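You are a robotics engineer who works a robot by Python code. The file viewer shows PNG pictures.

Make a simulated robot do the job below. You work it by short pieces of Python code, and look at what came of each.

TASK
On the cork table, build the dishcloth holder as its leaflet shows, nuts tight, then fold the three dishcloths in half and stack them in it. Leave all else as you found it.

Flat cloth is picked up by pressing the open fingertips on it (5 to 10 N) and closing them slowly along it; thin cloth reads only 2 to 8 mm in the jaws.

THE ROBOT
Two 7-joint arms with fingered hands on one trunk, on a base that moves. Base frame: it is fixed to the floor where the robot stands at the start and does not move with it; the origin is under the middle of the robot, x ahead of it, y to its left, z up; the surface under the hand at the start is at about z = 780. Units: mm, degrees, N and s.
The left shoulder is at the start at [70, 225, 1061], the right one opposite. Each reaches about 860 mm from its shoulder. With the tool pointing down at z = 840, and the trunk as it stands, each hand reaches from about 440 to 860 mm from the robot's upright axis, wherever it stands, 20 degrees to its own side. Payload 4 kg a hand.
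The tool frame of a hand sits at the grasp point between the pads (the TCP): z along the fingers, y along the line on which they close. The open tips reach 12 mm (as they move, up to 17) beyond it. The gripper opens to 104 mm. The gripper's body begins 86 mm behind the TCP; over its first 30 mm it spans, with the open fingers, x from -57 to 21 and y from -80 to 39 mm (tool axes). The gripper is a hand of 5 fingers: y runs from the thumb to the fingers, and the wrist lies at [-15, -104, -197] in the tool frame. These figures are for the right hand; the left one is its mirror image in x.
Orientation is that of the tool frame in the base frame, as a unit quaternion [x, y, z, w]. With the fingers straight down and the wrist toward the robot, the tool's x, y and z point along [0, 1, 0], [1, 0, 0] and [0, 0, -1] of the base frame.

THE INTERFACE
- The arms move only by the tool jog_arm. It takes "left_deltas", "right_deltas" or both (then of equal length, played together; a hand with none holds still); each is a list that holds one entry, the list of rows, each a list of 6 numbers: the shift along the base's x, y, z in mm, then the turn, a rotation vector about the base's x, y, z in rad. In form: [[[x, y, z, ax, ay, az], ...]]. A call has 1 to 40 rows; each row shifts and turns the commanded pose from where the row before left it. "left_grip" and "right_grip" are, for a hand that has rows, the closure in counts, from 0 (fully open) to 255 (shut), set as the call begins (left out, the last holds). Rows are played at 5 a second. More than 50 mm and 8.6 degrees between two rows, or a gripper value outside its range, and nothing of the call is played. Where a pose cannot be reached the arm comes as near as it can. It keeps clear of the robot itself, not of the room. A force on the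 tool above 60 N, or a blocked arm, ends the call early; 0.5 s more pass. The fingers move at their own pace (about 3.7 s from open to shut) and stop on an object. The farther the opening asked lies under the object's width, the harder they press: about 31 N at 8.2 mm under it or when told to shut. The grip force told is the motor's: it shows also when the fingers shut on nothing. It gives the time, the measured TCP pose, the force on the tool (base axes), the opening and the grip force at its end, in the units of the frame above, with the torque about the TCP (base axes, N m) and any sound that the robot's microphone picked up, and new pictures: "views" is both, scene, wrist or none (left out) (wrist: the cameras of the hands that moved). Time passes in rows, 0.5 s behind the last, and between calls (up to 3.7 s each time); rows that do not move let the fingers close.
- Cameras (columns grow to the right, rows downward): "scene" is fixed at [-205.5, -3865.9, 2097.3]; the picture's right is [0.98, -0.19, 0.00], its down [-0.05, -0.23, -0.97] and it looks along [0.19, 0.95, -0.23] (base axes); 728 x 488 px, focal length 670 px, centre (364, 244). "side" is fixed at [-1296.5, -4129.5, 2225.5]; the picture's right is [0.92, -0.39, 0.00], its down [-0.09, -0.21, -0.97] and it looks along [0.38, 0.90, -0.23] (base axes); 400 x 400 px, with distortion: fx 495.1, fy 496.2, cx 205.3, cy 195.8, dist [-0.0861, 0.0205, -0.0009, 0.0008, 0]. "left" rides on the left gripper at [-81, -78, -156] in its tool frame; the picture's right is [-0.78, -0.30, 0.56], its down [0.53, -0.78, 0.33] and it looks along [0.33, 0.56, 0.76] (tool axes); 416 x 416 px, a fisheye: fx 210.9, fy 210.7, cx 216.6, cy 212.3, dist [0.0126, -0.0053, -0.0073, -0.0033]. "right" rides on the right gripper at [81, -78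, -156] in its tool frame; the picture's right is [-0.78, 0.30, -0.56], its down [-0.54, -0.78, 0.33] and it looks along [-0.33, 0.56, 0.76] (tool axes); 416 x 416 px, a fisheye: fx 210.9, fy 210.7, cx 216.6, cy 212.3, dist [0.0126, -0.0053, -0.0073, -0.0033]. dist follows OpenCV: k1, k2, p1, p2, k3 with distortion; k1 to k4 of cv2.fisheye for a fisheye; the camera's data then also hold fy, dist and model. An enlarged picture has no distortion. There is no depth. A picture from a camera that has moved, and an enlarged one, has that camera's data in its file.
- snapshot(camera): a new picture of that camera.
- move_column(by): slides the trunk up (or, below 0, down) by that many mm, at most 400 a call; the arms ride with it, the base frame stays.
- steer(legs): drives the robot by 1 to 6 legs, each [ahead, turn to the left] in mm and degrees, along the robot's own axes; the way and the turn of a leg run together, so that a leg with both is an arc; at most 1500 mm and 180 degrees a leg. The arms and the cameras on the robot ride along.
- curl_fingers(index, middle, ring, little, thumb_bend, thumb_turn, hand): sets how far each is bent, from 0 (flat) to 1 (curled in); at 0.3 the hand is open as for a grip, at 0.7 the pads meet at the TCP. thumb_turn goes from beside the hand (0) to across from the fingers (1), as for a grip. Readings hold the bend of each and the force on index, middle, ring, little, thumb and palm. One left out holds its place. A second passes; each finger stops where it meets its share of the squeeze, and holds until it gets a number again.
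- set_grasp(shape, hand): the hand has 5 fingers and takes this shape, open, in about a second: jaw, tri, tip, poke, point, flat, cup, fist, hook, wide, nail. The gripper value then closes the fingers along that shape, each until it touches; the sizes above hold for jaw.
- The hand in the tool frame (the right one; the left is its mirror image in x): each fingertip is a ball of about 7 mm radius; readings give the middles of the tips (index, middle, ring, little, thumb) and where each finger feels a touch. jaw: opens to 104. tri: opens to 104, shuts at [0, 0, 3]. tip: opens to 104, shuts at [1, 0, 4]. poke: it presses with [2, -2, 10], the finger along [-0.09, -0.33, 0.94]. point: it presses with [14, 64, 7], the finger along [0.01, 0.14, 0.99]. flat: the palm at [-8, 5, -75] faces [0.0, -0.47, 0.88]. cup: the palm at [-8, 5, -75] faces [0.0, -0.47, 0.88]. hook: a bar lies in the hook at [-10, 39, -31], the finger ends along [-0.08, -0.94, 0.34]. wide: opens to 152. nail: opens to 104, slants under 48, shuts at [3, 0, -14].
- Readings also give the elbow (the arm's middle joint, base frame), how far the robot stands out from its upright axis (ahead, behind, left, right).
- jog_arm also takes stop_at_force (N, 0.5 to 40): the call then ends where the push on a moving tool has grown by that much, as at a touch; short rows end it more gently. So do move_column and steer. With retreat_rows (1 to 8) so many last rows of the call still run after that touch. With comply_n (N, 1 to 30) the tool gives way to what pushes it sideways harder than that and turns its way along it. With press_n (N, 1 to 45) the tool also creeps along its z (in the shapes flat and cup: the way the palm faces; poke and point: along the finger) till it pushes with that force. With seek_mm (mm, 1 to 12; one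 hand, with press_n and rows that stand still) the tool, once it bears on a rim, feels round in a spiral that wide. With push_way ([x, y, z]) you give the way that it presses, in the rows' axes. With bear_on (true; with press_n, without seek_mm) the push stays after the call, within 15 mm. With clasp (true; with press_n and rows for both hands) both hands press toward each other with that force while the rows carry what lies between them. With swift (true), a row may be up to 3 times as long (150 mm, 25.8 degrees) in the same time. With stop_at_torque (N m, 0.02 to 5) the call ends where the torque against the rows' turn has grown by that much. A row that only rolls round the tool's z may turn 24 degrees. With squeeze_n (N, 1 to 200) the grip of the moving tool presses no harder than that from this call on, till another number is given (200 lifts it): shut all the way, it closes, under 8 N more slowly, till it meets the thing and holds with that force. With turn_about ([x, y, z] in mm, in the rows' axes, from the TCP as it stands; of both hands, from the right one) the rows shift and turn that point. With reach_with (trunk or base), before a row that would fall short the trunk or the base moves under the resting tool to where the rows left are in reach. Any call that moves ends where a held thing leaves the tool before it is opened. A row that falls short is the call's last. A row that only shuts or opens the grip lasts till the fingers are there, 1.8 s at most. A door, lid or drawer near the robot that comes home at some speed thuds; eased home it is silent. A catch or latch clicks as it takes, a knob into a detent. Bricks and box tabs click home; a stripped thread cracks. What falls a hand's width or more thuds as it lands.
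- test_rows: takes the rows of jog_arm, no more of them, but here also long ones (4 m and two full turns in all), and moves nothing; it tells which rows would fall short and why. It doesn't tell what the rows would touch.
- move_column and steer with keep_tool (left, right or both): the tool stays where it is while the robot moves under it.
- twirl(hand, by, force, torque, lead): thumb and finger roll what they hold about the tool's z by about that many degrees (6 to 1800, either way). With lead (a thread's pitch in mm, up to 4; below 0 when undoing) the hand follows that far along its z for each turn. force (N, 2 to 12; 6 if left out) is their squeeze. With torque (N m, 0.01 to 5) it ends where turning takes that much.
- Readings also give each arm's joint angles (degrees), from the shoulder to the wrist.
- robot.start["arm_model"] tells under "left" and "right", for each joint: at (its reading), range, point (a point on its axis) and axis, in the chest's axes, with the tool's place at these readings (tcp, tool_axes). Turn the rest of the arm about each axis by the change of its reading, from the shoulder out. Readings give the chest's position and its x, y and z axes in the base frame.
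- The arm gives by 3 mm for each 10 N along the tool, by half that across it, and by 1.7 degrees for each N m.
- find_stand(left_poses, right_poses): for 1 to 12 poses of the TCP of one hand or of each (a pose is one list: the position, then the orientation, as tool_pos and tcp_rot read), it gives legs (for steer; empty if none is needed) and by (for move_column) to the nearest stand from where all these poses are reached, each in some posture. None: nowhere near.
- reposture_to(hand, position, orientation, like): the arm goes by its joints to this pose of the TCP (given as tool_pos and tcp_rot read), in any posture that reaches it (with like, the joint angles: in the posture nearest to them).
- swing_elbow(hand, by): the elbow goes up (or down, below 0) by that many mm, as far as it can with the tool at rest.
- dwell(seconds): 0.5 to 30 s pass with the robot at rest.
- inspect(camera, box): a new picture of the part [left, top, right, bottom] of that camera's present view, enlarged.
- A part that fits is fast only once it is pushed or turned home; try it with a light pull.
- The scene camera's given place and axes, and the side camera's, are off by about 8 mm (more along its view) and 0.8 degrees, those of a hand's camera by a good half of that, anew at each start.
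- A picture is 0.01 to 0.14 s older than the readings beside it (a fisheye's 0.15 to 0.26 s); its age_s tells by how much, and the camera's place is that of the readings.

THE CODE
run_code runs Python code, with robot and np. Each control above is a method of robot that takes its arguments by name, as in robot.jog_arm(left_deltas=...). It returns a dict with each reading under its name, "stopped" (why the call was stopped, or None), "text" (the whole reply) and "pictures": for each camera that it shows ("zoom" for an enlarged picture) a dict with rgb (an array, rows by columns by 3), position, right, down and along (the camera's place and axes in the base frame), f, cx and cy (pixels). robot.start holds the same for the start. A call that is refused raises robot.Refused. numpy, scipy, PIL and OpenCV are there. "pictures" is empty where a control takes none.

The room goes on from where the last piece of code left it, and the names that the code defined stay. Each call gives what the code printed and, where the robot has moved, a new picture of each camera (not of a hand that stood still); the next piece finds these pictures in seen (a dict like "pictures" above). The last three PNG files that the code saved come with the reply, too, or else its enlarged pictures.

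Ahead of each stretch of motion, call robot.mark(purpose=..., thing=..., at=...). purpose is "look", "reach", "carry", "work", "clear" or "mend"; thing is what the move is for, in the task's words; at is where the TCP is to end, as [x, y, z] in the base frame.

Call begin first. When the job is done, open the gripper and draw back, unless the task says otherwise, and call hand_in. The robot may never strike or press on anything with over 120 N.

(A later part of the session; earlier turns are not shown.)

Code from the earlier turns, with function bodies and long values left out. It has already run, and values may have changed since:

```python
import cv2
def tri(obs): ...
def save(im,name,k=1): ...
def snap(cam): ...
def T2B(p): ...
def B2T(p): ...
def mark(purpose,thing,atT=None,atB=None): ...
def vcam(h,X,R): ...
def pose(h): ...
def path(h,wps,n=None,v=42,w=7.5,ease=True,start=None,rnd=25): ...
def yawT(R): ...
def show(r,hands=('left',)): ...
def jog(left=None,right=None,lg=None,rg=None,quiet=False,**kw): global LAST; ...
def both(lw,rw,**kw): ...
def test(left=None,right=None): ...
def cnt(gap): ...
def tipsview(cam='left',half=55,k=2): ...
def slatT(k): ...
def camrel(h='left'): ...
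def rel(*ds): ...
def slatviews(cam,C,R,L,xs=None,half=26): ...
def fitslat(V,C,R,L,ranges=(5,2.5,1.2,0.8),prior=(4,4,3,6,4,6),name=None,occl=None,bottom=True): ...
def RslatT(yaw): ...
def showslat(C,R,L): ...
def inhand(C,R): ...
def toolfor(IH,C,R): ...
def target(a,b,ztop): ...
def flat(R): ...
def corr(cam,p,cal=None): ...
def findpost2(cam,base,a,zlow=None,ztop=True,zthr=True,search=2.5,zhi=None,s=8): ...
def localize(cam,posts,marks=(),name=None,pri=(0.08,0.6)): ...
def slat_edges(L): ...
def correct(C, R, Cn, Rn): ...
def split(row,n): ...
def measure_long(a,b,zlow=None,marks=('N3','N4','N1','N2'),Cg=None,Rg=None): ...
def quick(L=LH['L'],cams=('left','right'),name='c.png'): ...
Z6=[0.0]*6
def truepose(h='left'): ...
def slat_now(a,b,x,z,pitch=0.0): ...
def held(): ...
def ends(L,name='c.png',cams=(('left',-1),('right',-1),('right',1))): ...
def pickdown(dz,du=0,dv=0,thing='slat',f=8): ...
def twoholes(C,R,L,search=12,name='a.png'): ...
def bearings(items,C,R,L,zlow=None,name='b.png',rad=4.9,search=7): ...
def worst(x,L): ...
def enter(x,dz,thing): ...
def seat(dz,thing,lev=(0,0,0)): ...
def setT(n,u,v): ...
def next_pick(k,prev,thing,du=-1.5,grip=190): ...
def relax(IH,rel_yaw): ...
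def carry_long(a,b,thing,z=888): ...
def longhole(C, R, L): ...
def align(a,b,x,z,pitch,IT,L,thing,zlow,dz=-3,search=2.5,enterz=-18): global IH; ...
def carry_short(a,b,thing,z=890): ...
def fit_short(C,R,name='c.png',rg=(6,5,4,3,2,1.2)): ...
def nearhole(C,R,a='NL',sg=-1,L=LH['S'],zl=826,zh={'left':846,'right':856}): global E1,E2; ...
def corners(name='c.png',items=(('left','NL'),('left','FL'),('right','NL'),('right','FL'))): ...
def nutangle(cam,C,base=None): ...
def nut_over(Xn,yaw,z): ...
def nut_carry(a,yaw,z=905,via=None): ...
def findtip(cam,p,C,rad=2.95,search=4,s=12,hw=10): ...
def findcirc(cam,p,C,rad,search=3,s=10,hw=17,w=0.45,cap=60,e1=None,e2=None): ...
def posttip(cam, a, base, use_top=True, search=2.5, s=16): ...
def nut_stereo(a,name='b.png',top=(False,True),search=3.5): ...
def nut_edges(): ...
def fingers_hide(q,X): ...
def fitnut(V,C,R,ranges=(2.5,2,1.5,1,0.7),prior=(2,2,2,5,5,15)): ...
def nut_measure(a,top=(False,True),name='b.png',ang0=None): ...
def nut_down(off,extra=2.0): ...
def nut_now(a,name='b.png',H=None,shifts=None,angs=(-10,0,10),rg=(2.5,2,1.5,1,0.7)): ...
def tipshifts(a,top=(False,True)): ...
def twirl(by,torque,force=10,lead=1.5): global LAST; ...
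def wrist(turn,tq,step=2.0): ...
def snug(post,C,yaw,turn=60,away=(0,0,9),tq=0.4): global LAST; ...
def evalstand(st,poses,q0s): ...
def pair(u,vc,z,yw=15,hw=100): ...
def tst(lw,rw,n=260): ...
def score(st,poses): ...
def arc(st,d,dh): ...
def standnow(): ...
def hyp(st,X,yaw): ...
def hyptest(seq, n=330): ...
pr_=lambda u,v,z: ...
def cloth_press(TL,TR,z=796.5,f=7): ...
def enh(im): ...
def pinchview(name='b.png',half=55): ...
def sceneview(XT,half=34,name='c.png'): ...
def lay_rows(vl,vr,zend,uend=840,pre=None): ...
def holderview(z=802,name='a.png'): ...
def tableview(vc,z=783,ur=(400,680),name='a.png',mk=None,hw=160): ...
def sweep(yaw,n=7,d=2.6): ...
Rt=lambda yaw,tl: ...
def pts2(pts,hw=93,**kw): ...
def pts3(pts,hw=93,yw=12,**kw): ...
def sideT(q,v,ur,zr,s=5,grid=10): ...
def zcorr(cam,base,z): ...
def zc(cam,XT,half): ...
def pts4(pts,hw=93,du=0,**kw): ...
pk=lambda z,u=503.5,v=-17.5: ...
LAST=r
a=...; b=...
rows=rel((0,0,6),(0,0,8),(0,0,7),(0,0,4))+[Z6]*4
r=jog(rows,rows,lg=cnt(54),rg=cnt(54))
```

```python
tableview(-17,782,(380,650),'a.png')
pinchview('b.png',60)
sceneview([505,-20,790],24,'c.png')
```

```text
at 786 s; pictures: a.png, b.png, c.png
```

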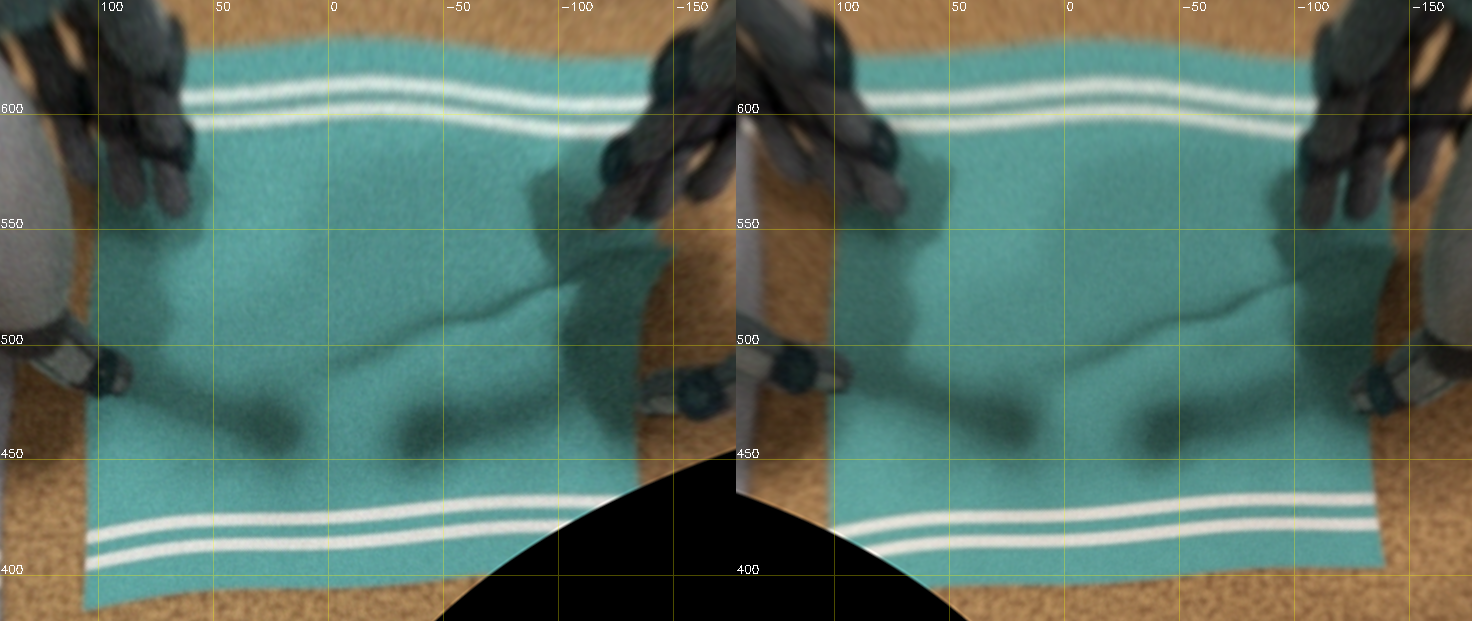

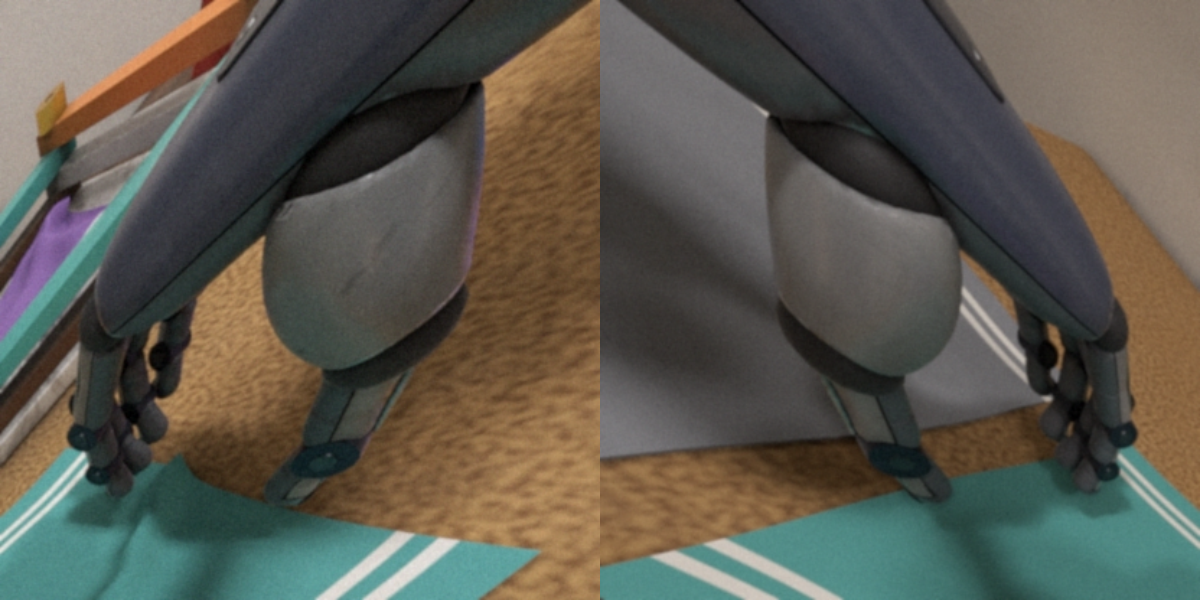

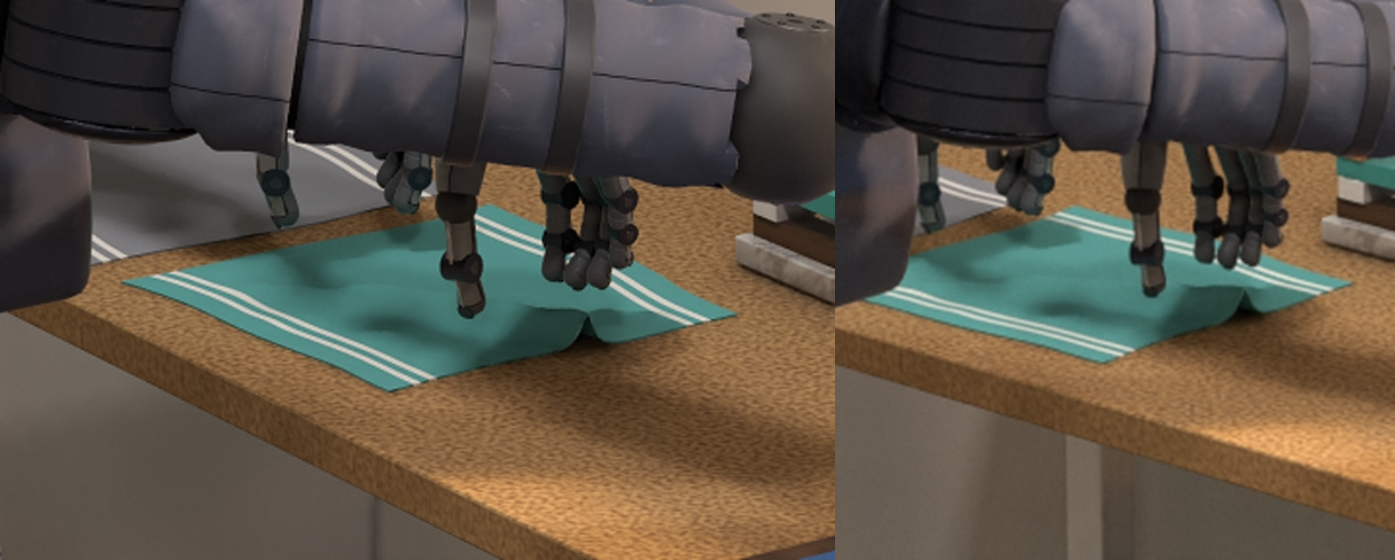

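```python
mark('mend','teal dishcloth',[509.5,76,793])
a,b=both([(T2B([509.5,76,807]),Rt(-14,-2.2)),(T2B([509.5,76,797]),None)],[(T2B([513,-113,810]),Rt(12,-1.6)),(T2B([513,-113,797]),None)],v=7,rnd=0)
r=jog(a,b)
if not r['stopped']:
    r=jog([Z6]*5,[Z6]*5,press_n=9,squeeze_n=24)
    mark('work','teal dishcloth',[535,76,793])
    s=rel(*[(2.8,0,0)]*9)+[Z6]*4
    r=jog(s,s,lg=255,rg=255,squeeze_n=24)
```

```text
t 787.4 stopped None []
left T [509.5  76.3 797.2] yaw -13.84 zax [ 0.035 -0.003 -0.999] F [-0.3  0.4  0.6] gap 53.2 gf 0.1 ff [0.0, 0.0, 0.0, 0.1, 0.1, 0.0]
   tips [[-6.0, 34.1, 4.0], [10.8, 34.0, 3.8], [26.6, 34.0, -0.7], [43.3, 36.5, -12.3], [-0.6, -35.1, 3.0]] q [86.0, 55.0, -102.0, 138.0, 38.0, -72.0, 80.0] elb [ 354.  419. 1040.] chestz 1059.3
right T [ 512.9 -113.4  796.8] yaw 11.98 zax [ 0.026  0.    -1.   ] F [0.3 0.5 0.8] gap 53.8 gf 0.1 ff [0.1, 0.0, 0.0, 0.1, 0.0, 0.1]
   tips [[6.0, 34.2, 3.9], [-11.2, 33.8, 4.8], [-28.4, 34.3, 1.2], [-42.1, 36.5, -11.8], [0.0, -34.7, 3.3]] q [77.0, 34.0, -92.0, 132.0, -143.0, 88.0, -93.0] elb [ 432. -459.  997.] chestz 1059.3
t 788.5 stopped None []
left T [509.6  75.4 793.2] yaw -13.92 zax [ 0.03  -0.003 -1.   ] F [0.2 1.3 8.4] gap 53.5 gf 0.0 ff [0.0, 0.0, 0.1, 0.0, 0.1, 0.0]
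   tips [[-6.0, 34.1, 4.0], [10.8, 34.0, 3.8], [26.6, 34.0, -0.7], [43.3, 36.5, -12.3], [0.4, -34.8, 2.0]] q [85.0, 55.0, -102.0, 138.0, 38.0, -71.0, 79.0] elb [ 355.  417. 1037.] chestz 1059.5
right T [ 511.8 -113.   792.9] yaw 12.08 zax [ 0.023  0.001 -1.   ] F [ 0.9 -1.5  9.2] gap 53.5 gf 0.1 ff [0.0, 0.0, 0.0, 0.1, 0.0, 0.0]
   tips [[6.0, 34.2, 3.9], [-11.2, 33.8, 4.8], [-28.4, 34.3, 1.2], [-42.1, 36.5, -11.8], [-1.7, -34.3, 3.4]] q [77.0, 34.0, -93.0, 131.0, -143.0, 87.0, -93.0] elb [ 432. -459.  994.] chestz 1059.5
t 791.6 stopped None []
left T [534.1  75.7 792.3] yaw -14.0 zax [ 0.038  0.001 -0.999] F [-3.6  2.2  6.1] gap 1.4 gf 24.3 ff [0.0, 0.0, 0.1, 0.1, 0.0, 0.0]
   tips [[-5.1, -9.0, -0.9], [10.4, -7.8, -1.0], [27.2, -0.9, 0.0], [42.8, 1.5, -12.8], [-1.1, -23.7, 2.0]] q [85.0, 54.0, -101.0, 133.0, 39.0, -69.0, 77.0] elb [ 360.  414. 1037.] chestz 1059.3
right T [ 537.6 -113.7  792. ] yaw 11.98 zax [ 0.03   0.001 -1.   ] F [-0.1 -1.7  4.8] gap 0.0 gf 24.0 ff [0.0, 0.1, 0.0, 0.1, 0.0, 0.0]
   tips [[4.6, -3.6, 2.6], [-10.7, -4.5, 1.5], [-27.0, 0.0, 0.4], [-42.3, 2.3, -11.6], [-0.3, -19.1, 0.9]] q [78.0, 34.0, -92.0, 127.0, -142.0, 84.0, -96.0] elb [ 431. -460.  997.] chestz 1059.3
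at 792 s; pictures: scene, right, left, side
```

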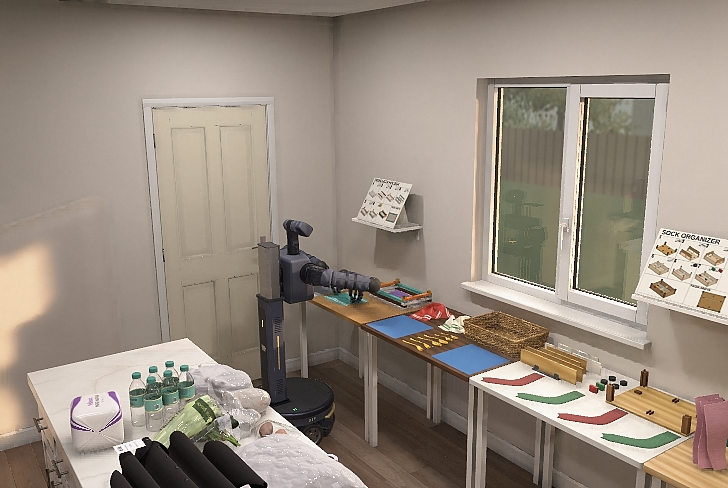

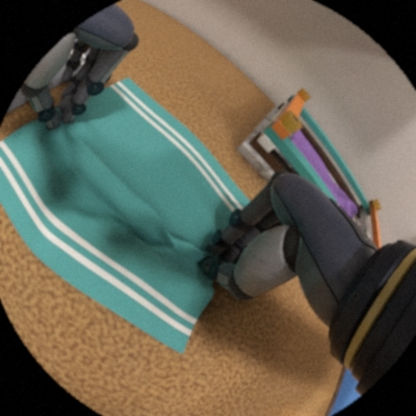

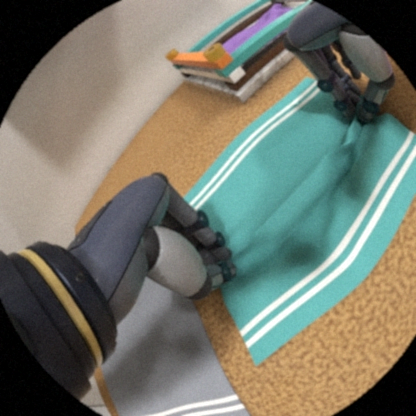

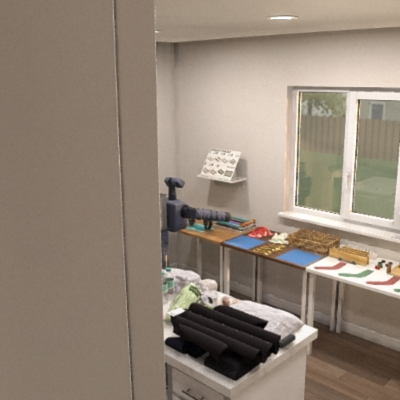

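```python
tableview(-17,782,(380,650),'a.png')
pinchview('b.png',45)
sceneview([520,-20,790],24,'c.png')
```

```text
at 792 s; pictures: a.png, b.png, c.png
```

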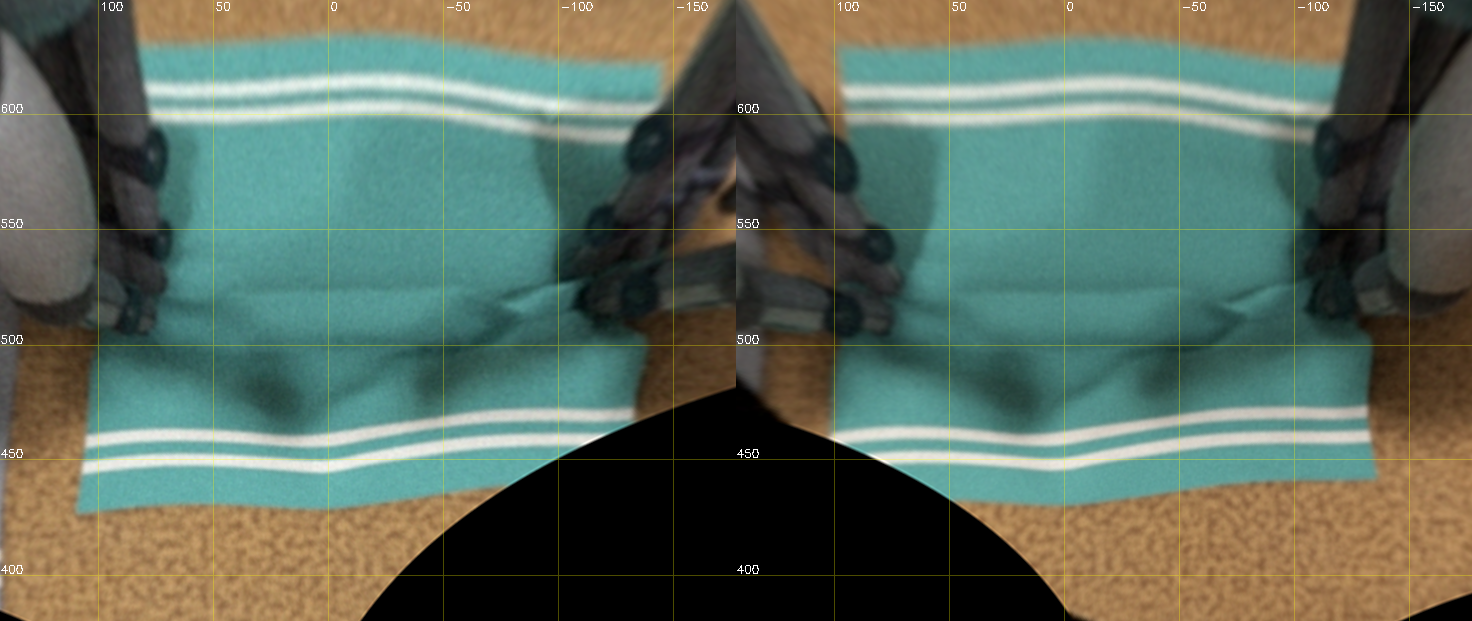

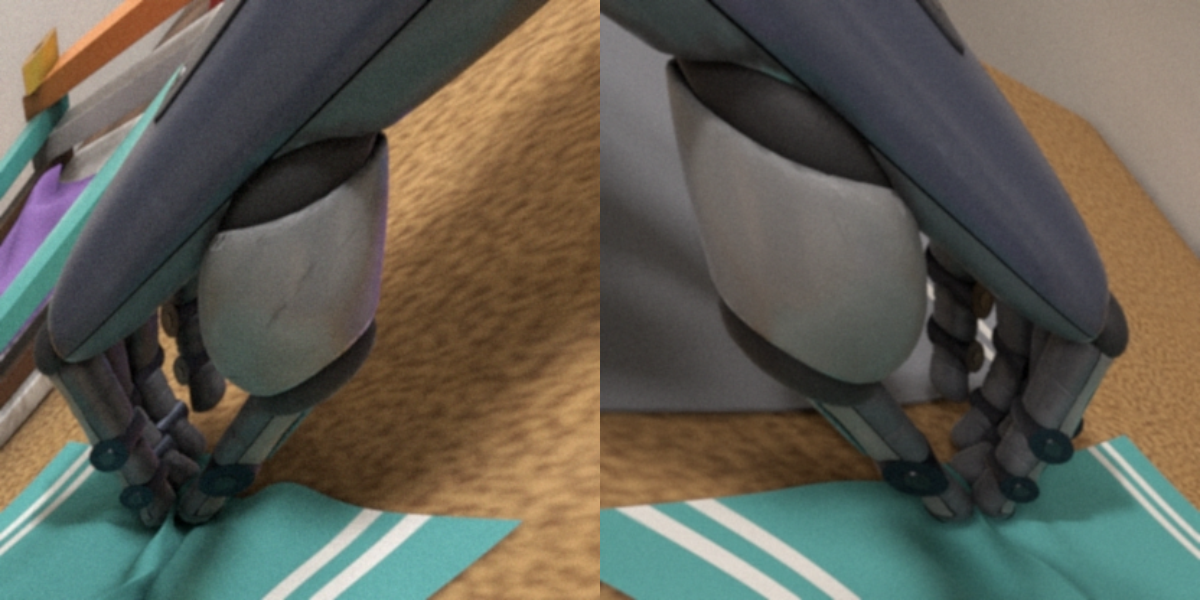

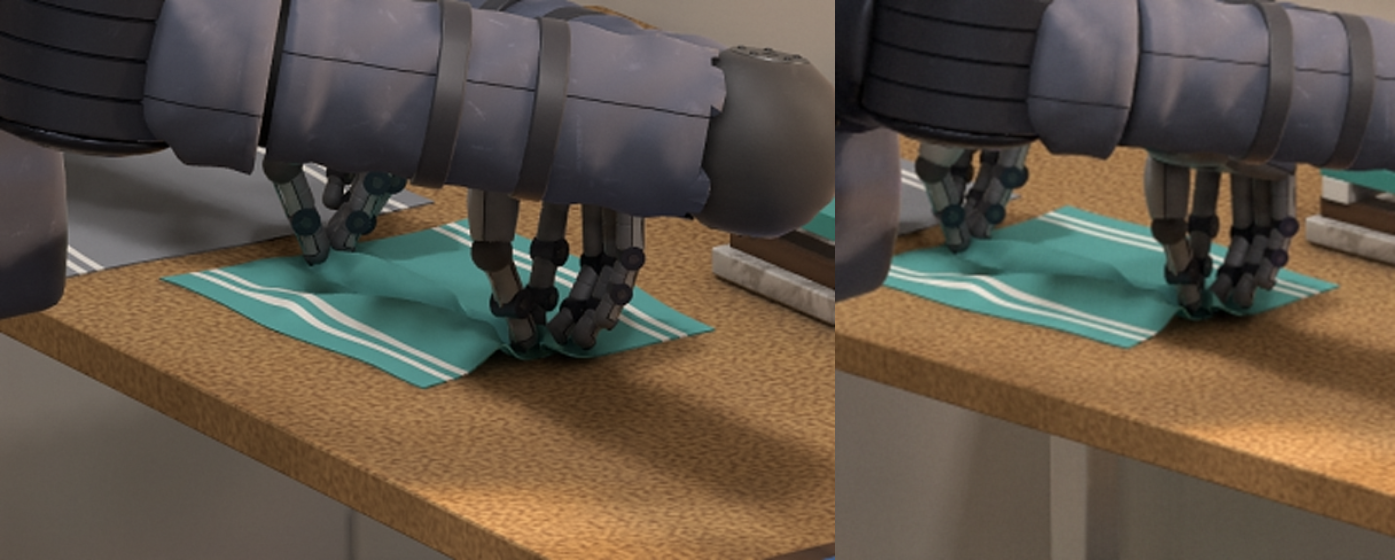

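```python
mark('carry','teal dishcloth',[560,45,960])
a,b=both([(T2B([533,75,830]),None),(T2B([533,74,900]),None),(T2B([560,45,960]),None)],[(T2B([535,-112.5,830]),None),(T2B([531,-112.5,900]),None),(T2B([556,-141.5,960]),None)],v=15,rnd=15); t=test(a,b)
if t['text'].startswith('every'): r=jog(a,b)
```

```text
every row is in reach
left fingertips at the last pose, as now bent (base frame): [[491.0, 255.0, 958.0], [489.0, 270.0, 958.0], [495.0, 288.0, 957.0], [494.0, 304.0, 969.0], [476.0, 256.0, 954.0]]
right fingertips at the last pose, as now bent (base frame): [[561.0, 90.0, 956.0], [570.0, 76.0, 957.0], [583.0, 66.0, 957.0], [593.0, 55.0, 970.0], [552.0, 77.0, 956.0]]
t 794.9 stopped None []
left T [561.2  45.6 956.9] yaw -13.93 zax [ 0.04  -0.    -0.999] F [-0.2  0.5 -0.7] gap 0.0 gf 24.2 ff [0.0, 0.0, 0.0, 0.0, 0.0, 0.0]
   tips [[-4.6, -7.6, 0.0], [9.2, -7.3, 0.1], [27.2, -0.9, 0.0], [42.8, 1.5, -12.8], [-0.6, -21.5, 2.1]] q [105.0, 47.0, -88.0, 126.0, 70.0, -79.0, 68.0] elb [ 383.  386. 1122.] chestz 1058.9
right T [ 557.2 -140.7  957.5] yaw 11.98 zax [ 0.027  0.002 -1.   ] F [0.9 0.4 0.2] gap 0.0 gf 24.0 ff [0.0, 0.1, 0.1, 0.0, 0.0, 0.1]
   tips [[4.7, -3.1, 2.6], [-11.0, -3.4, 1.9], [-27.0, 0.0, 0.4], [-42.3, 2.3, -11.6], [0.4, -17.0, 2.7]] q [94.0, 38.0, -76.0, 125.0, -115.0, 91.0, -108.0] elb [ 426. -479. 1084.] chestz 1058.9
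at 795 s; pictures: scene, right, left, side
```

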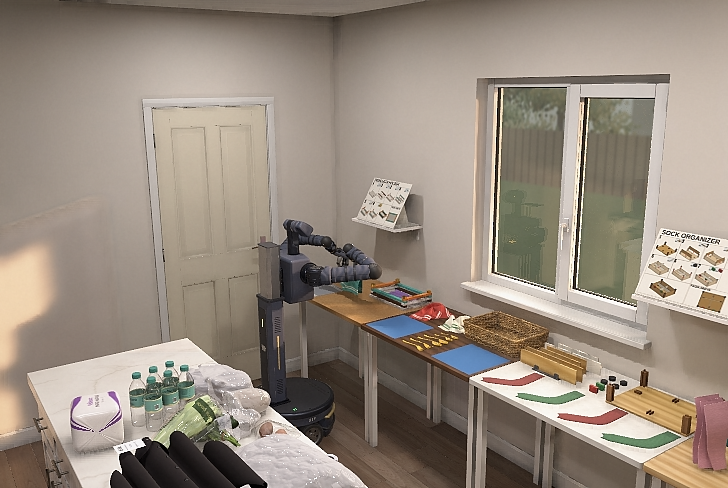

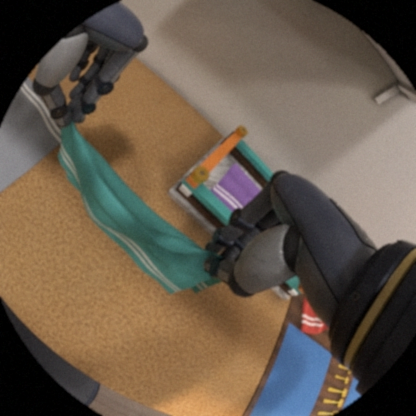

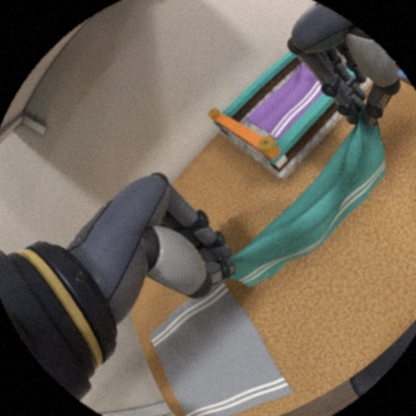

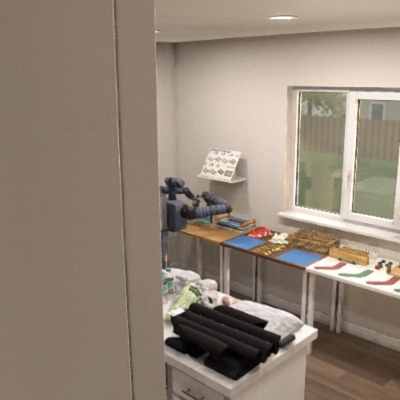

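```python
pl=snap('left'); pr=snap('right')
save(np.hstack([cv2.resize(pl['rgb'],(700,700)),cv2.resize(pr['rgb'],(700,700))]),'a.png')
sceneview([550,-50,880],30,'c.png')
```

```text
at 796 s; pictures: a.png, c.png
```

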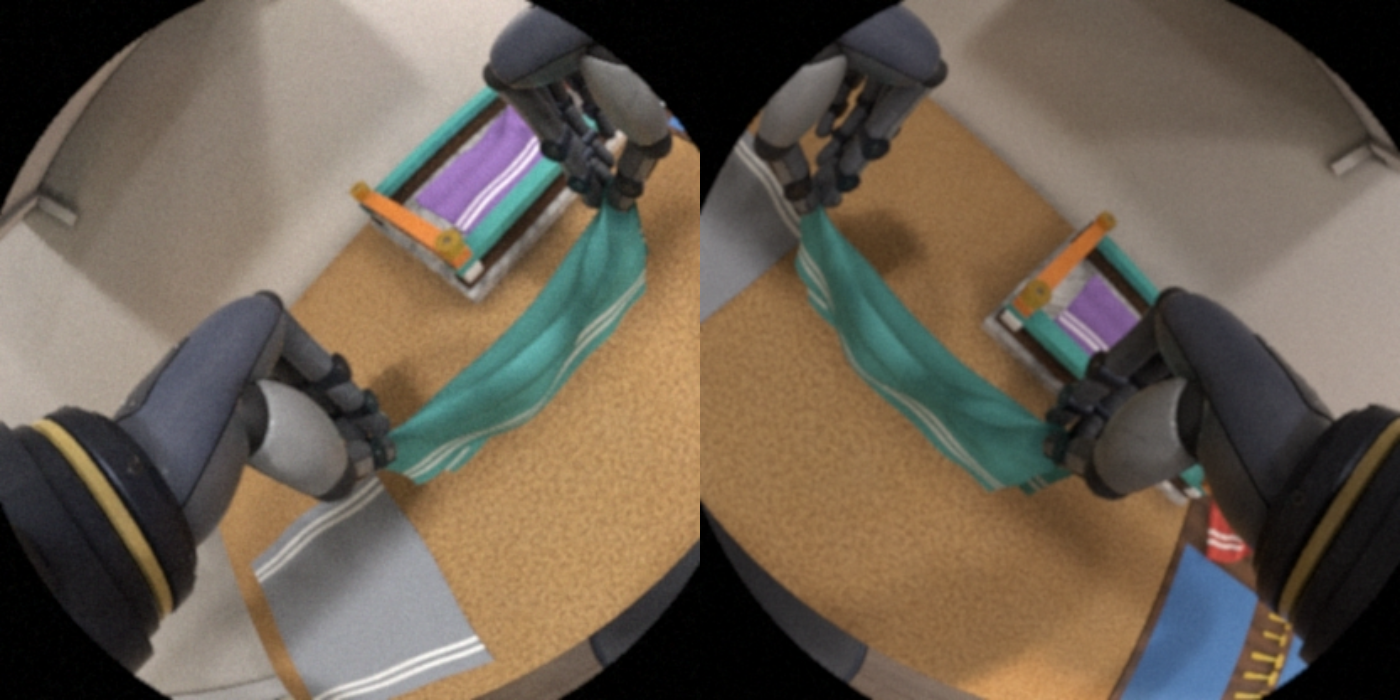

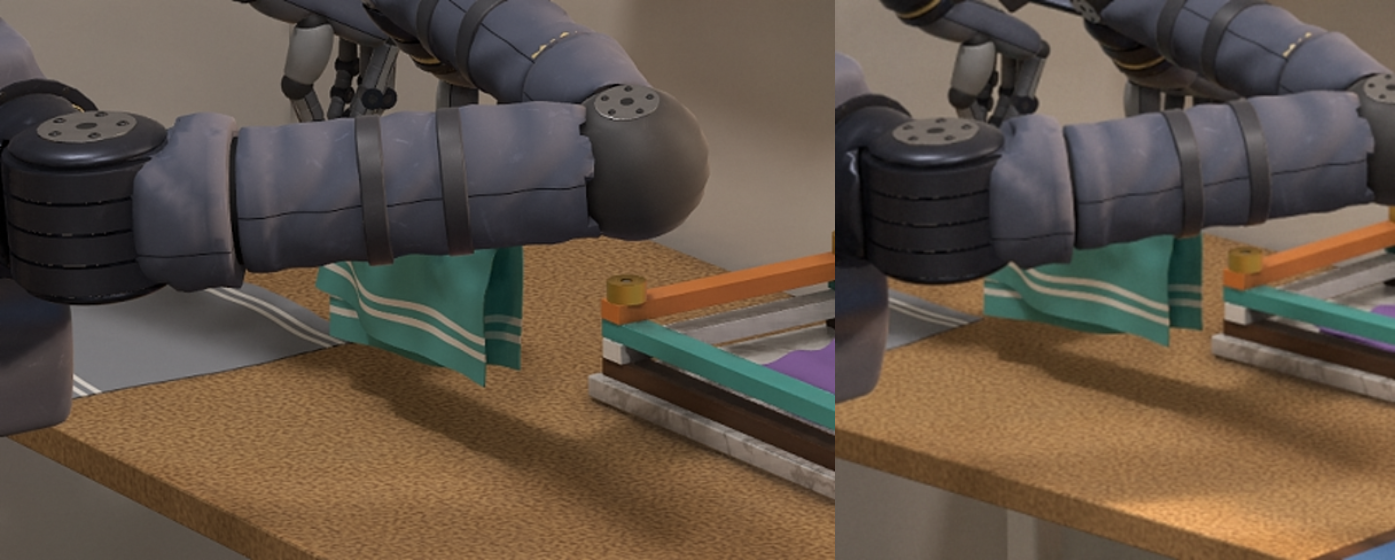

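```python
qs=zc('scene',[545,-50,860],18); qlL=zc('left',[540,65,860],40); qrL=zc('right',[540,65,860],32); qlR=zc('left',[545,-165,850],32); qrR=zc('right',[545,-165,850],40)
print([q['rgb'].shape for q in (qs,qlL,qrL,qlR,qrR)])
save(qs['rgb'],'a.png'); save(np.hstack([qlL['rgb'],qrL['rgb']]),'b.png'); save(np.hstack([qlR['rgb'],qrR['rgb']]),'c.png')
```

```text
[(488, 728, 3), (416, 416, 3), (416, 416, 3), (416, 416, 3), (416, 416, 3)]
at 796 s; pictures: a.png, b.png, c.png
```

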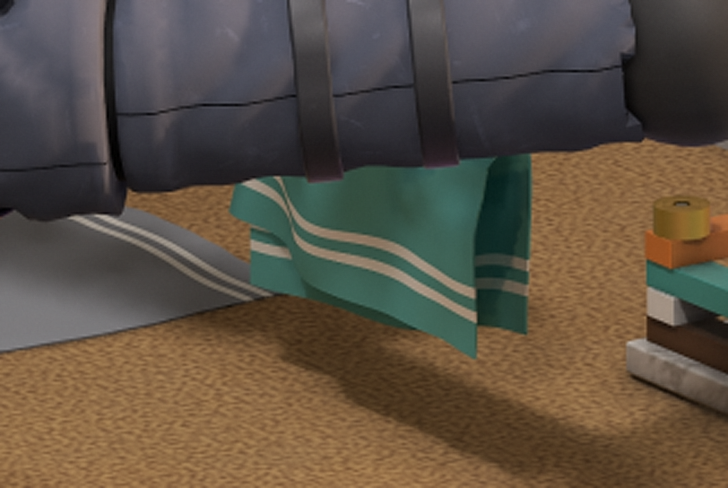

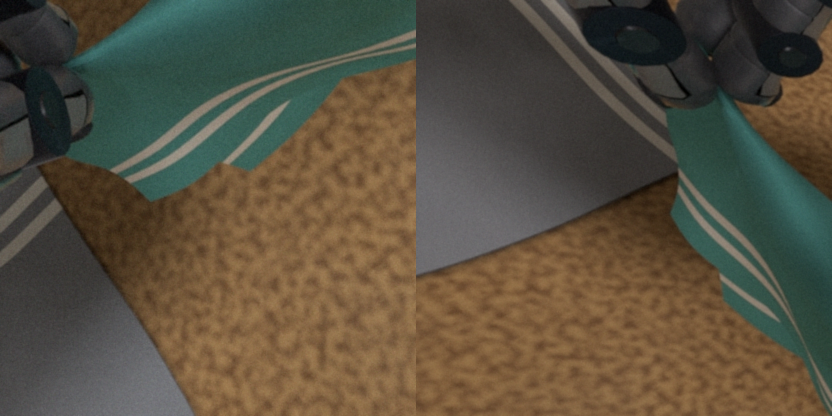

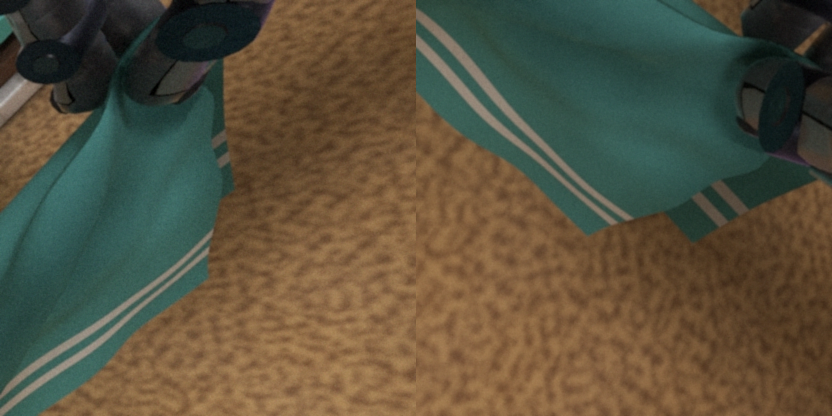

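```python
C={'nearL':[(qs,(229,211)),(qlL,(153,201)),(qrL,(671-416,214))],'farL':[(qs,(250,288)),(qlL,(248,171)),(qrL,(724-416,301))],
'nearR':[(qs,(476,359)),(qlR,(208,279)),(qrR,(589-416,235))],'farR':[(qs,(527,334)),(qlR,(233,190)),(qrR,(694-416,242))]}
PLp=B2T(pose('left')[0]+pose('left')[1]@[0,-14,3]); PRp=B2T(pose('right')[0]+pose('right')[1]@[0,-10,3]); print(PLp,PRp)
for k,o in C.items():
    X,e=tri(o); X=B2T(X); X2=B2T(tri(o[1:])[0]); P=PLp if k[-1]=='L' else PRp
    print(k,X.round(),X2.round(),np.linalg.norm(X-P).round(),np.linalg.norm(X2-P).round(),e)
```

```text
[547.78849822  48.99834604 953.35573368] [ 547.51985637 -142.777193    954.2321566 ]
nearL [549.  81. 848.] [550.  82. 847.] 110.0 112.0 [array([0.5, 0. ]), array([-1.3, -1.9]), array([-2.6,  0.8])]
farL [547.  60. 815.] [548.  60. 812.] 139.0 141.0 [array([1., 0.]), array([-0.2, -0.6]), array([-2.1,  0.2])]
nearR [ 528. -163.  839.] [ 526. -161.  844.] 118.0 114.0 [array([-0.5,  0. ]), array([-3.8, -0.7]), array([-0.5,  3.5])]
farR [ 540. -186.  855.] [ 539. -183.  860.] 109.0 103.0 [array([-0.5,  0.1]), array([-3.4, -0. ]), array([0.3, 2.7])]
at 796 s; pictures: none, as the robot has not moved
```

```python
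st=standnow(); qL=np.array(LAST['left_joint angles']); qRf=np.array(LAST['right_joint angles'])
for d,dh in ((40,0),(55,0),(70,0),(55,-5),(70,-5),(85,-5),(85,0)):
    s=arc(st,d,dh); print(d,dh,np.round(s[:3]),np.round(score(s,pair(680,-230,990,13,93)),0),np.round(score(s,pair(745,-248,960,13,93)),0),np.round(score(s,pair(843,-248,830,13,93)),0))
    print('    ',hyptest([(s,pair(610,-60,960,13,93)),(s,pair(660,-200,990,13,93)),(s,pair(745,-248,985,13,93)),(s,pair(760,-248,910,13,93)),(s,pair(845,-248,830,13,93))],200))
```

```text
40 0 [124. -67.   0.] [  0.  27.  89. 107.] [ 0. 19. 73. 93.] [ 0.  8. 38. 66.]
     6 every row is in reach
55 0 [139. -67.   0.] [  0.  29.  93. 110.] [ 0. 20. 77. 96.] [ 0. 11. 46. 71.]
     6 every row is in reach
70 0 [154. -67.   0.] [  0.  30.  96. 113.] [  0.  21.  80. 100.] [ 0. 13. 53. 76.]
     6 every row is in reach
55 -5 [138. -69.  -5.] [  0.  28.  98. 106.] [ 0. 19. 83. 92.] [ 0.  8. 56. 65.]
     6 every row is in reach
70 -5 [153. -70.  -5.] [  0.  30. 101. 109.] [ 0. 21. 87. 96.] [ 0. 11. 62. 70.]
     6 every row is in reach
85 -5 [168. -71.  -5.] [  0.  31. 104. 113.] [ 0. 23. 90. 99.] [ 0. 14. 67. 75.]
     6 every row is in reach
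85 0 [169. -67.   0.] [  0.  28.  99. 116.] [  0.  23.  84. 103.] [ 0. 16. 59. 81.]
     6 every row is in reach
at 796 s; pictures: scene, side
```

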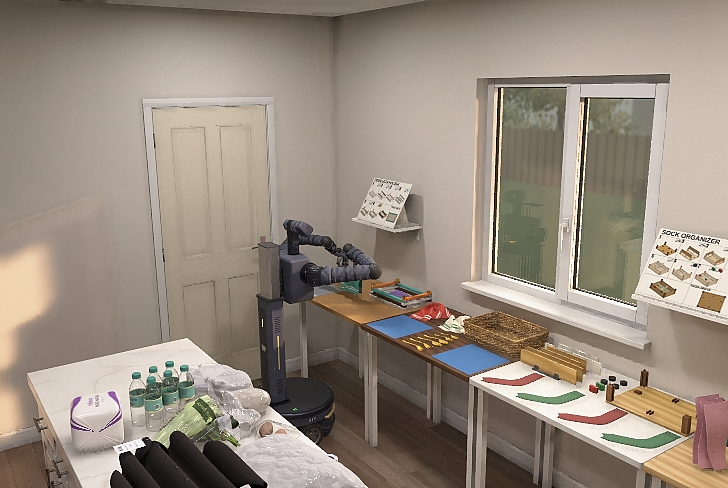

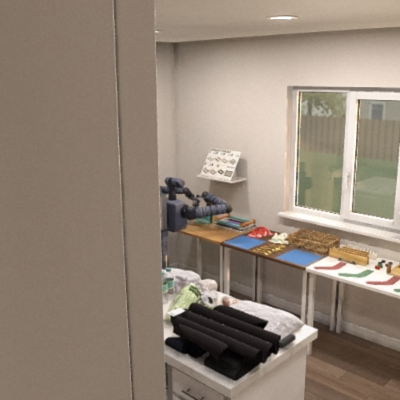

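```python
mark('carry','teal dishcloth',[750,-156,958])
r=robot.steer(legs=[[52,0]]); LAST=r; show(r,('left','right')); print(standnow())
if not r['stopped']:
    a,b=pts4([(625,-130,985),(650,-235,1003),(700,-249,1003),(748,-249,992),(750,-249,958)],du=-1,v=20,rnd=20); print(len(a)); t=test(a,b)
    if t['text'].startswith('every'): r=jog(a+[Z6]*3,b+[Z6]*3)
```

```text
t 797.6 stopped None []
left T [611.8  43.8 957.6] yaw -14.09 zax [ 0.042  0.001 -0.999] F [-0.6 -0.1  1. ] gap 0.0 gf 24.1 ff [0.1, 0.0, 0.1, 0.0, 0.0, 0.1]
   tips [[-4.6, -7.6, 0.0], [9.2, -7.3, 0.1], [27.2, -0.9, 0.0], [42.8, 1.5, -12.8], [-0.1, -20.0, 1.5]] q [105.0, 47.0, -88.0, 126.0, 70.0, -79.0, 68.0] elb [ 436.  384. 1122.] chestz 1059.0
right T [ 607.3 -141.7  958.2] yaw 11.87 zax [ 0.029  0.003 -1.   ] F [-0.  -0.5  0.3] gap 0.0 gf 24.0 ff [0.1, 0.1, 0.0, 0.0, 0.1, 0.0]
   tips [[4.7, -3.1, 2.6], [-11.0, -3.4, 1.9], [-27.0, 0.0, 0.4], [-42.3, 2.3, -11.6], [0.4, -17.0, 2.7]] q [94.0, 38.0, -76.0, 125.0, -115.0, 91.0, -108.0] elb [ 476. -480. 1084.] chestz 1059.0
(np.float64(133.5909449677003), np.float64(-67.89550369970657), np.float64(0.14743223780695658), np.float64(-4.0))
19
every row is in reach
left fingertips at the last pose, as now bent (base frame): [[745.0, 144.0, 957.0], [744.0, 159.0, 957.0], [748.0, 177.0, 958.0], [747.0, 193.0, 970.0], [732.0, 146.0, 955.0]]
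right fingertips at the last pose, as now bent (base frame): [[819.0, -19.0, 956.0], [828.0, -34.0, 956.0], [840.0, -44.0, 957.0], [850.0, -55.0, 970.0], [810.0, -31.0, 955.0]]
t 802.3 stopped None []
left T [ 751.  -156.4  957.1] yaw -14.09 zax [ 0.039  0.002 -0.999] F [-0.4 -0.2  0.4] gap 0.0 gf 24.3 ff [0.0, 0.1, 0.0, 0.0, 0.0, 0.1]
   tips [[-4.6, -7.6, 0.0], [9.2, -7.3, 0.1], [27.2, -0.9, 0.0], [42.8, 1.5, -12.8], [-0.1, -20.0, 1.5]] q [102.0, 6.0, -90.0, 77.0, 68.0, -73.0, 61.0] elb [ 528.  170. 1128.] chestz 1059.4
right T [ 750.3 -342.5  957.4] yaw 11.87 zax [ 0.029  0.003 -1.   ] F [ 0.4 -0.7  0.5] gap 0.0 gf 24.1 ff [0.0, 0.1, 0.1, 0.0, 0.0, 0.0]
   tips [[4.7, -3.1, 2.6], [-11.0, -3.4, 1.9], [-27.0, 0.0, 0.4], [-42.3, 2.3, -11.6], [0.4, -17.0, 2.7]] q [89.0, 56.0, -72.0, 96.0, -107.0, 73.0, -152.0] elb [ 406. -555. 1062.] chestz 1059.4
at 802 s; pictures: scene, right, left, side
```

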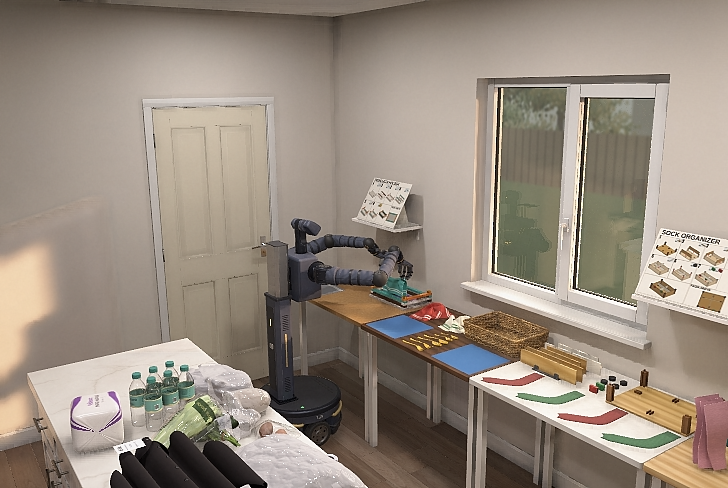

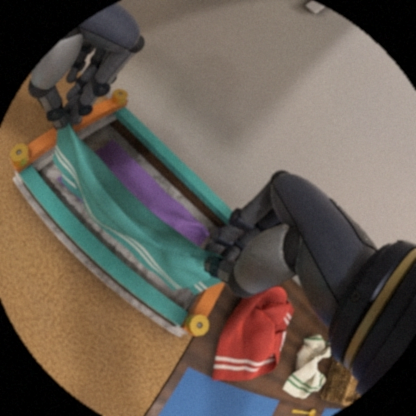

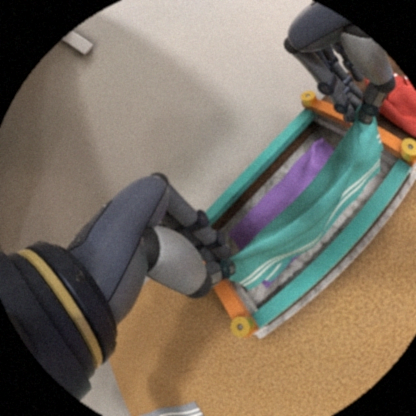

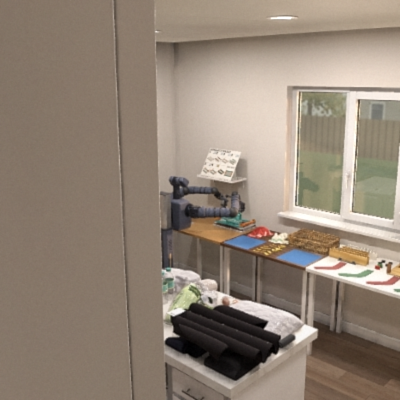

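```python
holderview(820,'a.png')
sceneview([760,-250,860],30,'c.png')
```

```text
at 803 s; pictures: a.png, c.png
```

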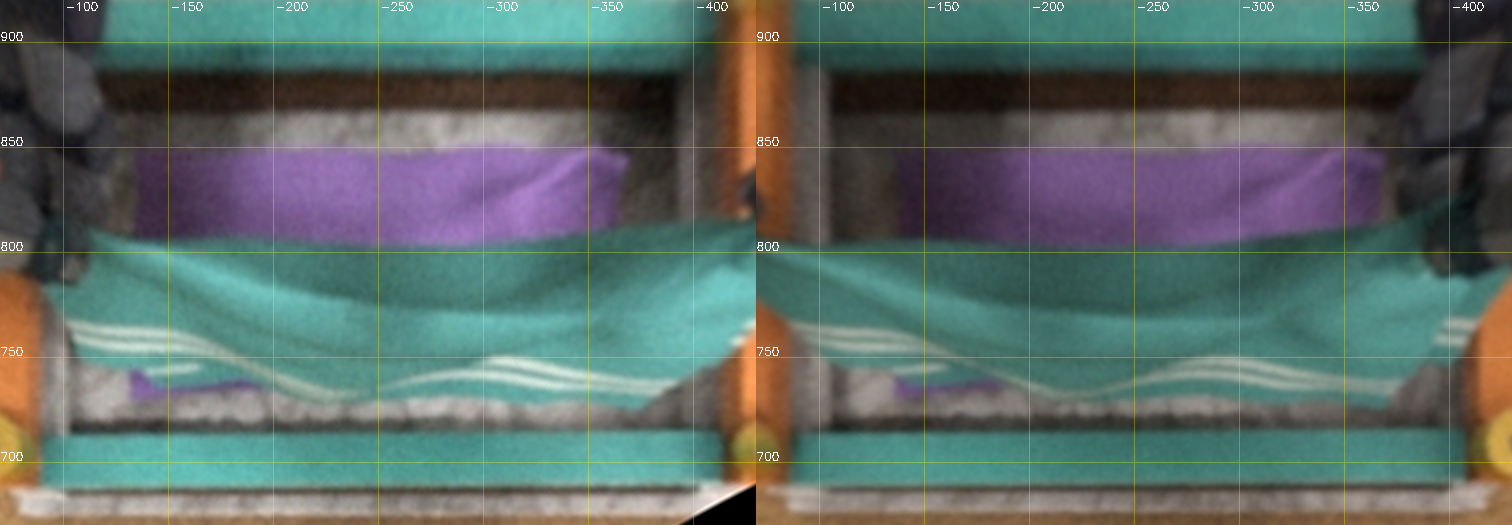

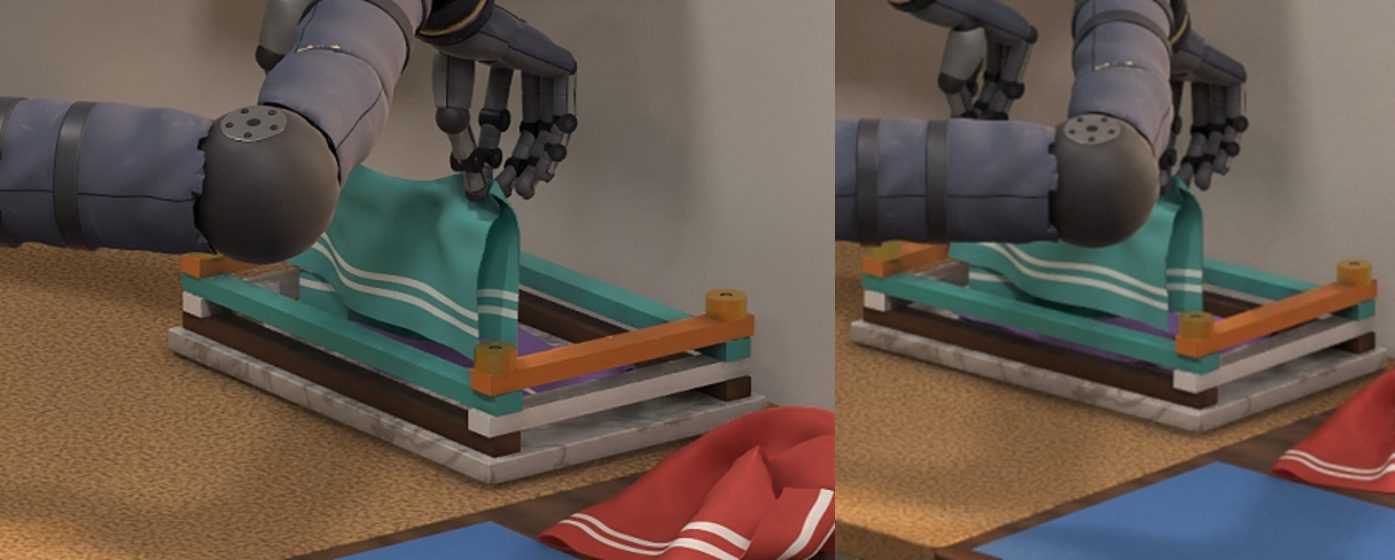

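```python
lw=[(T2B([u,-156,z]),None) for u,z in [(753,945),(760,916),(790,880),(826,843),(843,830)]]
rw=[(T2B([u,-342.5,z]),None) for u,z in [(757,945),(763,920),(792,883),(826,844),(841,830)]]
a,b=both(lw,rw,v=11,rnd=10); print(len(a)); t=test(a,b)
if t['text'].startswith('every'):
    mark('carry','teal dishcloth',[843,-156,830]); r=jog(a,b)
```

```text
17
every row is in reach
left fingertips at the last pose, as now bent (base frame): [[830.0, 180.0, 830.0], [829.0, 195.0, 830.0], [833.0, 213.0, 831.0], [832.0, 229.0, 843.0], [817.0, 182.0, 828.0]]
right fingertips at the last pose, as now bent (base frame): [[902.0, 16.0, 828.0], [911.0, 1.0, 828.0], [923.0, -9.0, 829.0], [933.0, -20.0, 842.0], [894.0, 4.0, 828.0]]
t 807.0 stopped None []
left T [ 843.  -156.1  830.2] yaw -14.09 zax [ 0.039  0.002 -0.999] F [-0.4 -0.1 -0.1] gap 0.0 gf 24.3 ff [0.0, 0.0, 0.0, 0.0, 0.1, 0.0]
   tips [[-4.6, -7.6, 0.0], [9.2, -7.3, 0.1], [27.2, -0.9, 0.0], [42.8, 1.5, -12.8], [-0.1, -20.0, 1.5]] q [88.0, -4.0, -95.0, 48.0, 63.0, -56.0, 48.0] elb [ 533.  116. 1047.] chestz 1058.7
right T [ 840.8 -342.1  830.1] yaw 11.88 zax [ 0.027  0.002 -1.   ] F [ 0.2 -0.8  0.7] gap 0.0 gf 24.4 ff [0.0, 0.1, 0.0, 0.1, 0.1, 0.0]
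   tips [[4.7, -3.1, 2.6], [-11.0, -3.4, 1.9], [-27.0, 0.0, 0.4], [-42.3, 2.3, -11.6], [0.4, -17.0, 2.7]] q [78.0, 44.0, -76.0, 73.0, -112.0, 56.0, -161.0] elb [ 453. -506. 1012.] chestz 1058.7
at 807 s; pictures: scene, right, left, side
```

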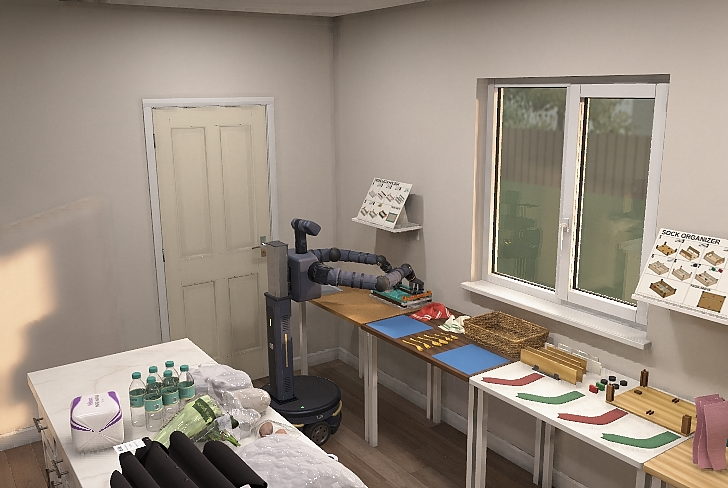

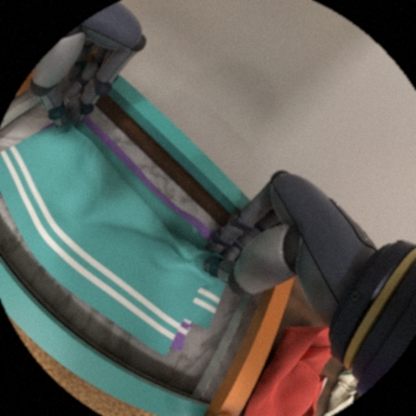

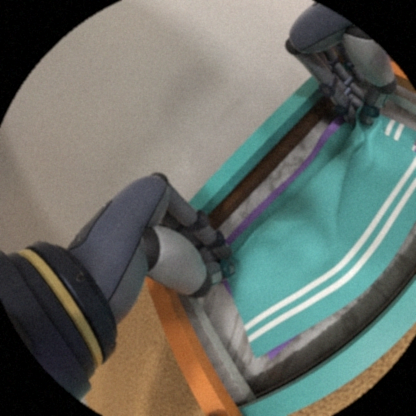

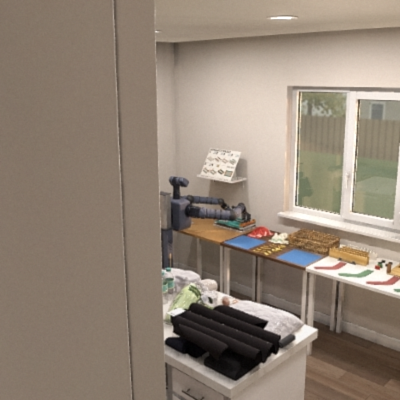

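```python
holderview(808,'a.png')
q2=zc('right',[775,-366,805],60); q3=zc('left',[775,-128,805],60)
save(np.hstack([cv2.resize(q3['rgb'],(700,700)),cv2.resize(q2['rgb'],(700,700))]),'b.png')
sceneview([800,-250,820],24,'c.png')
```

```text
at 807 s; pictures: a.png, b.png, c.png
```

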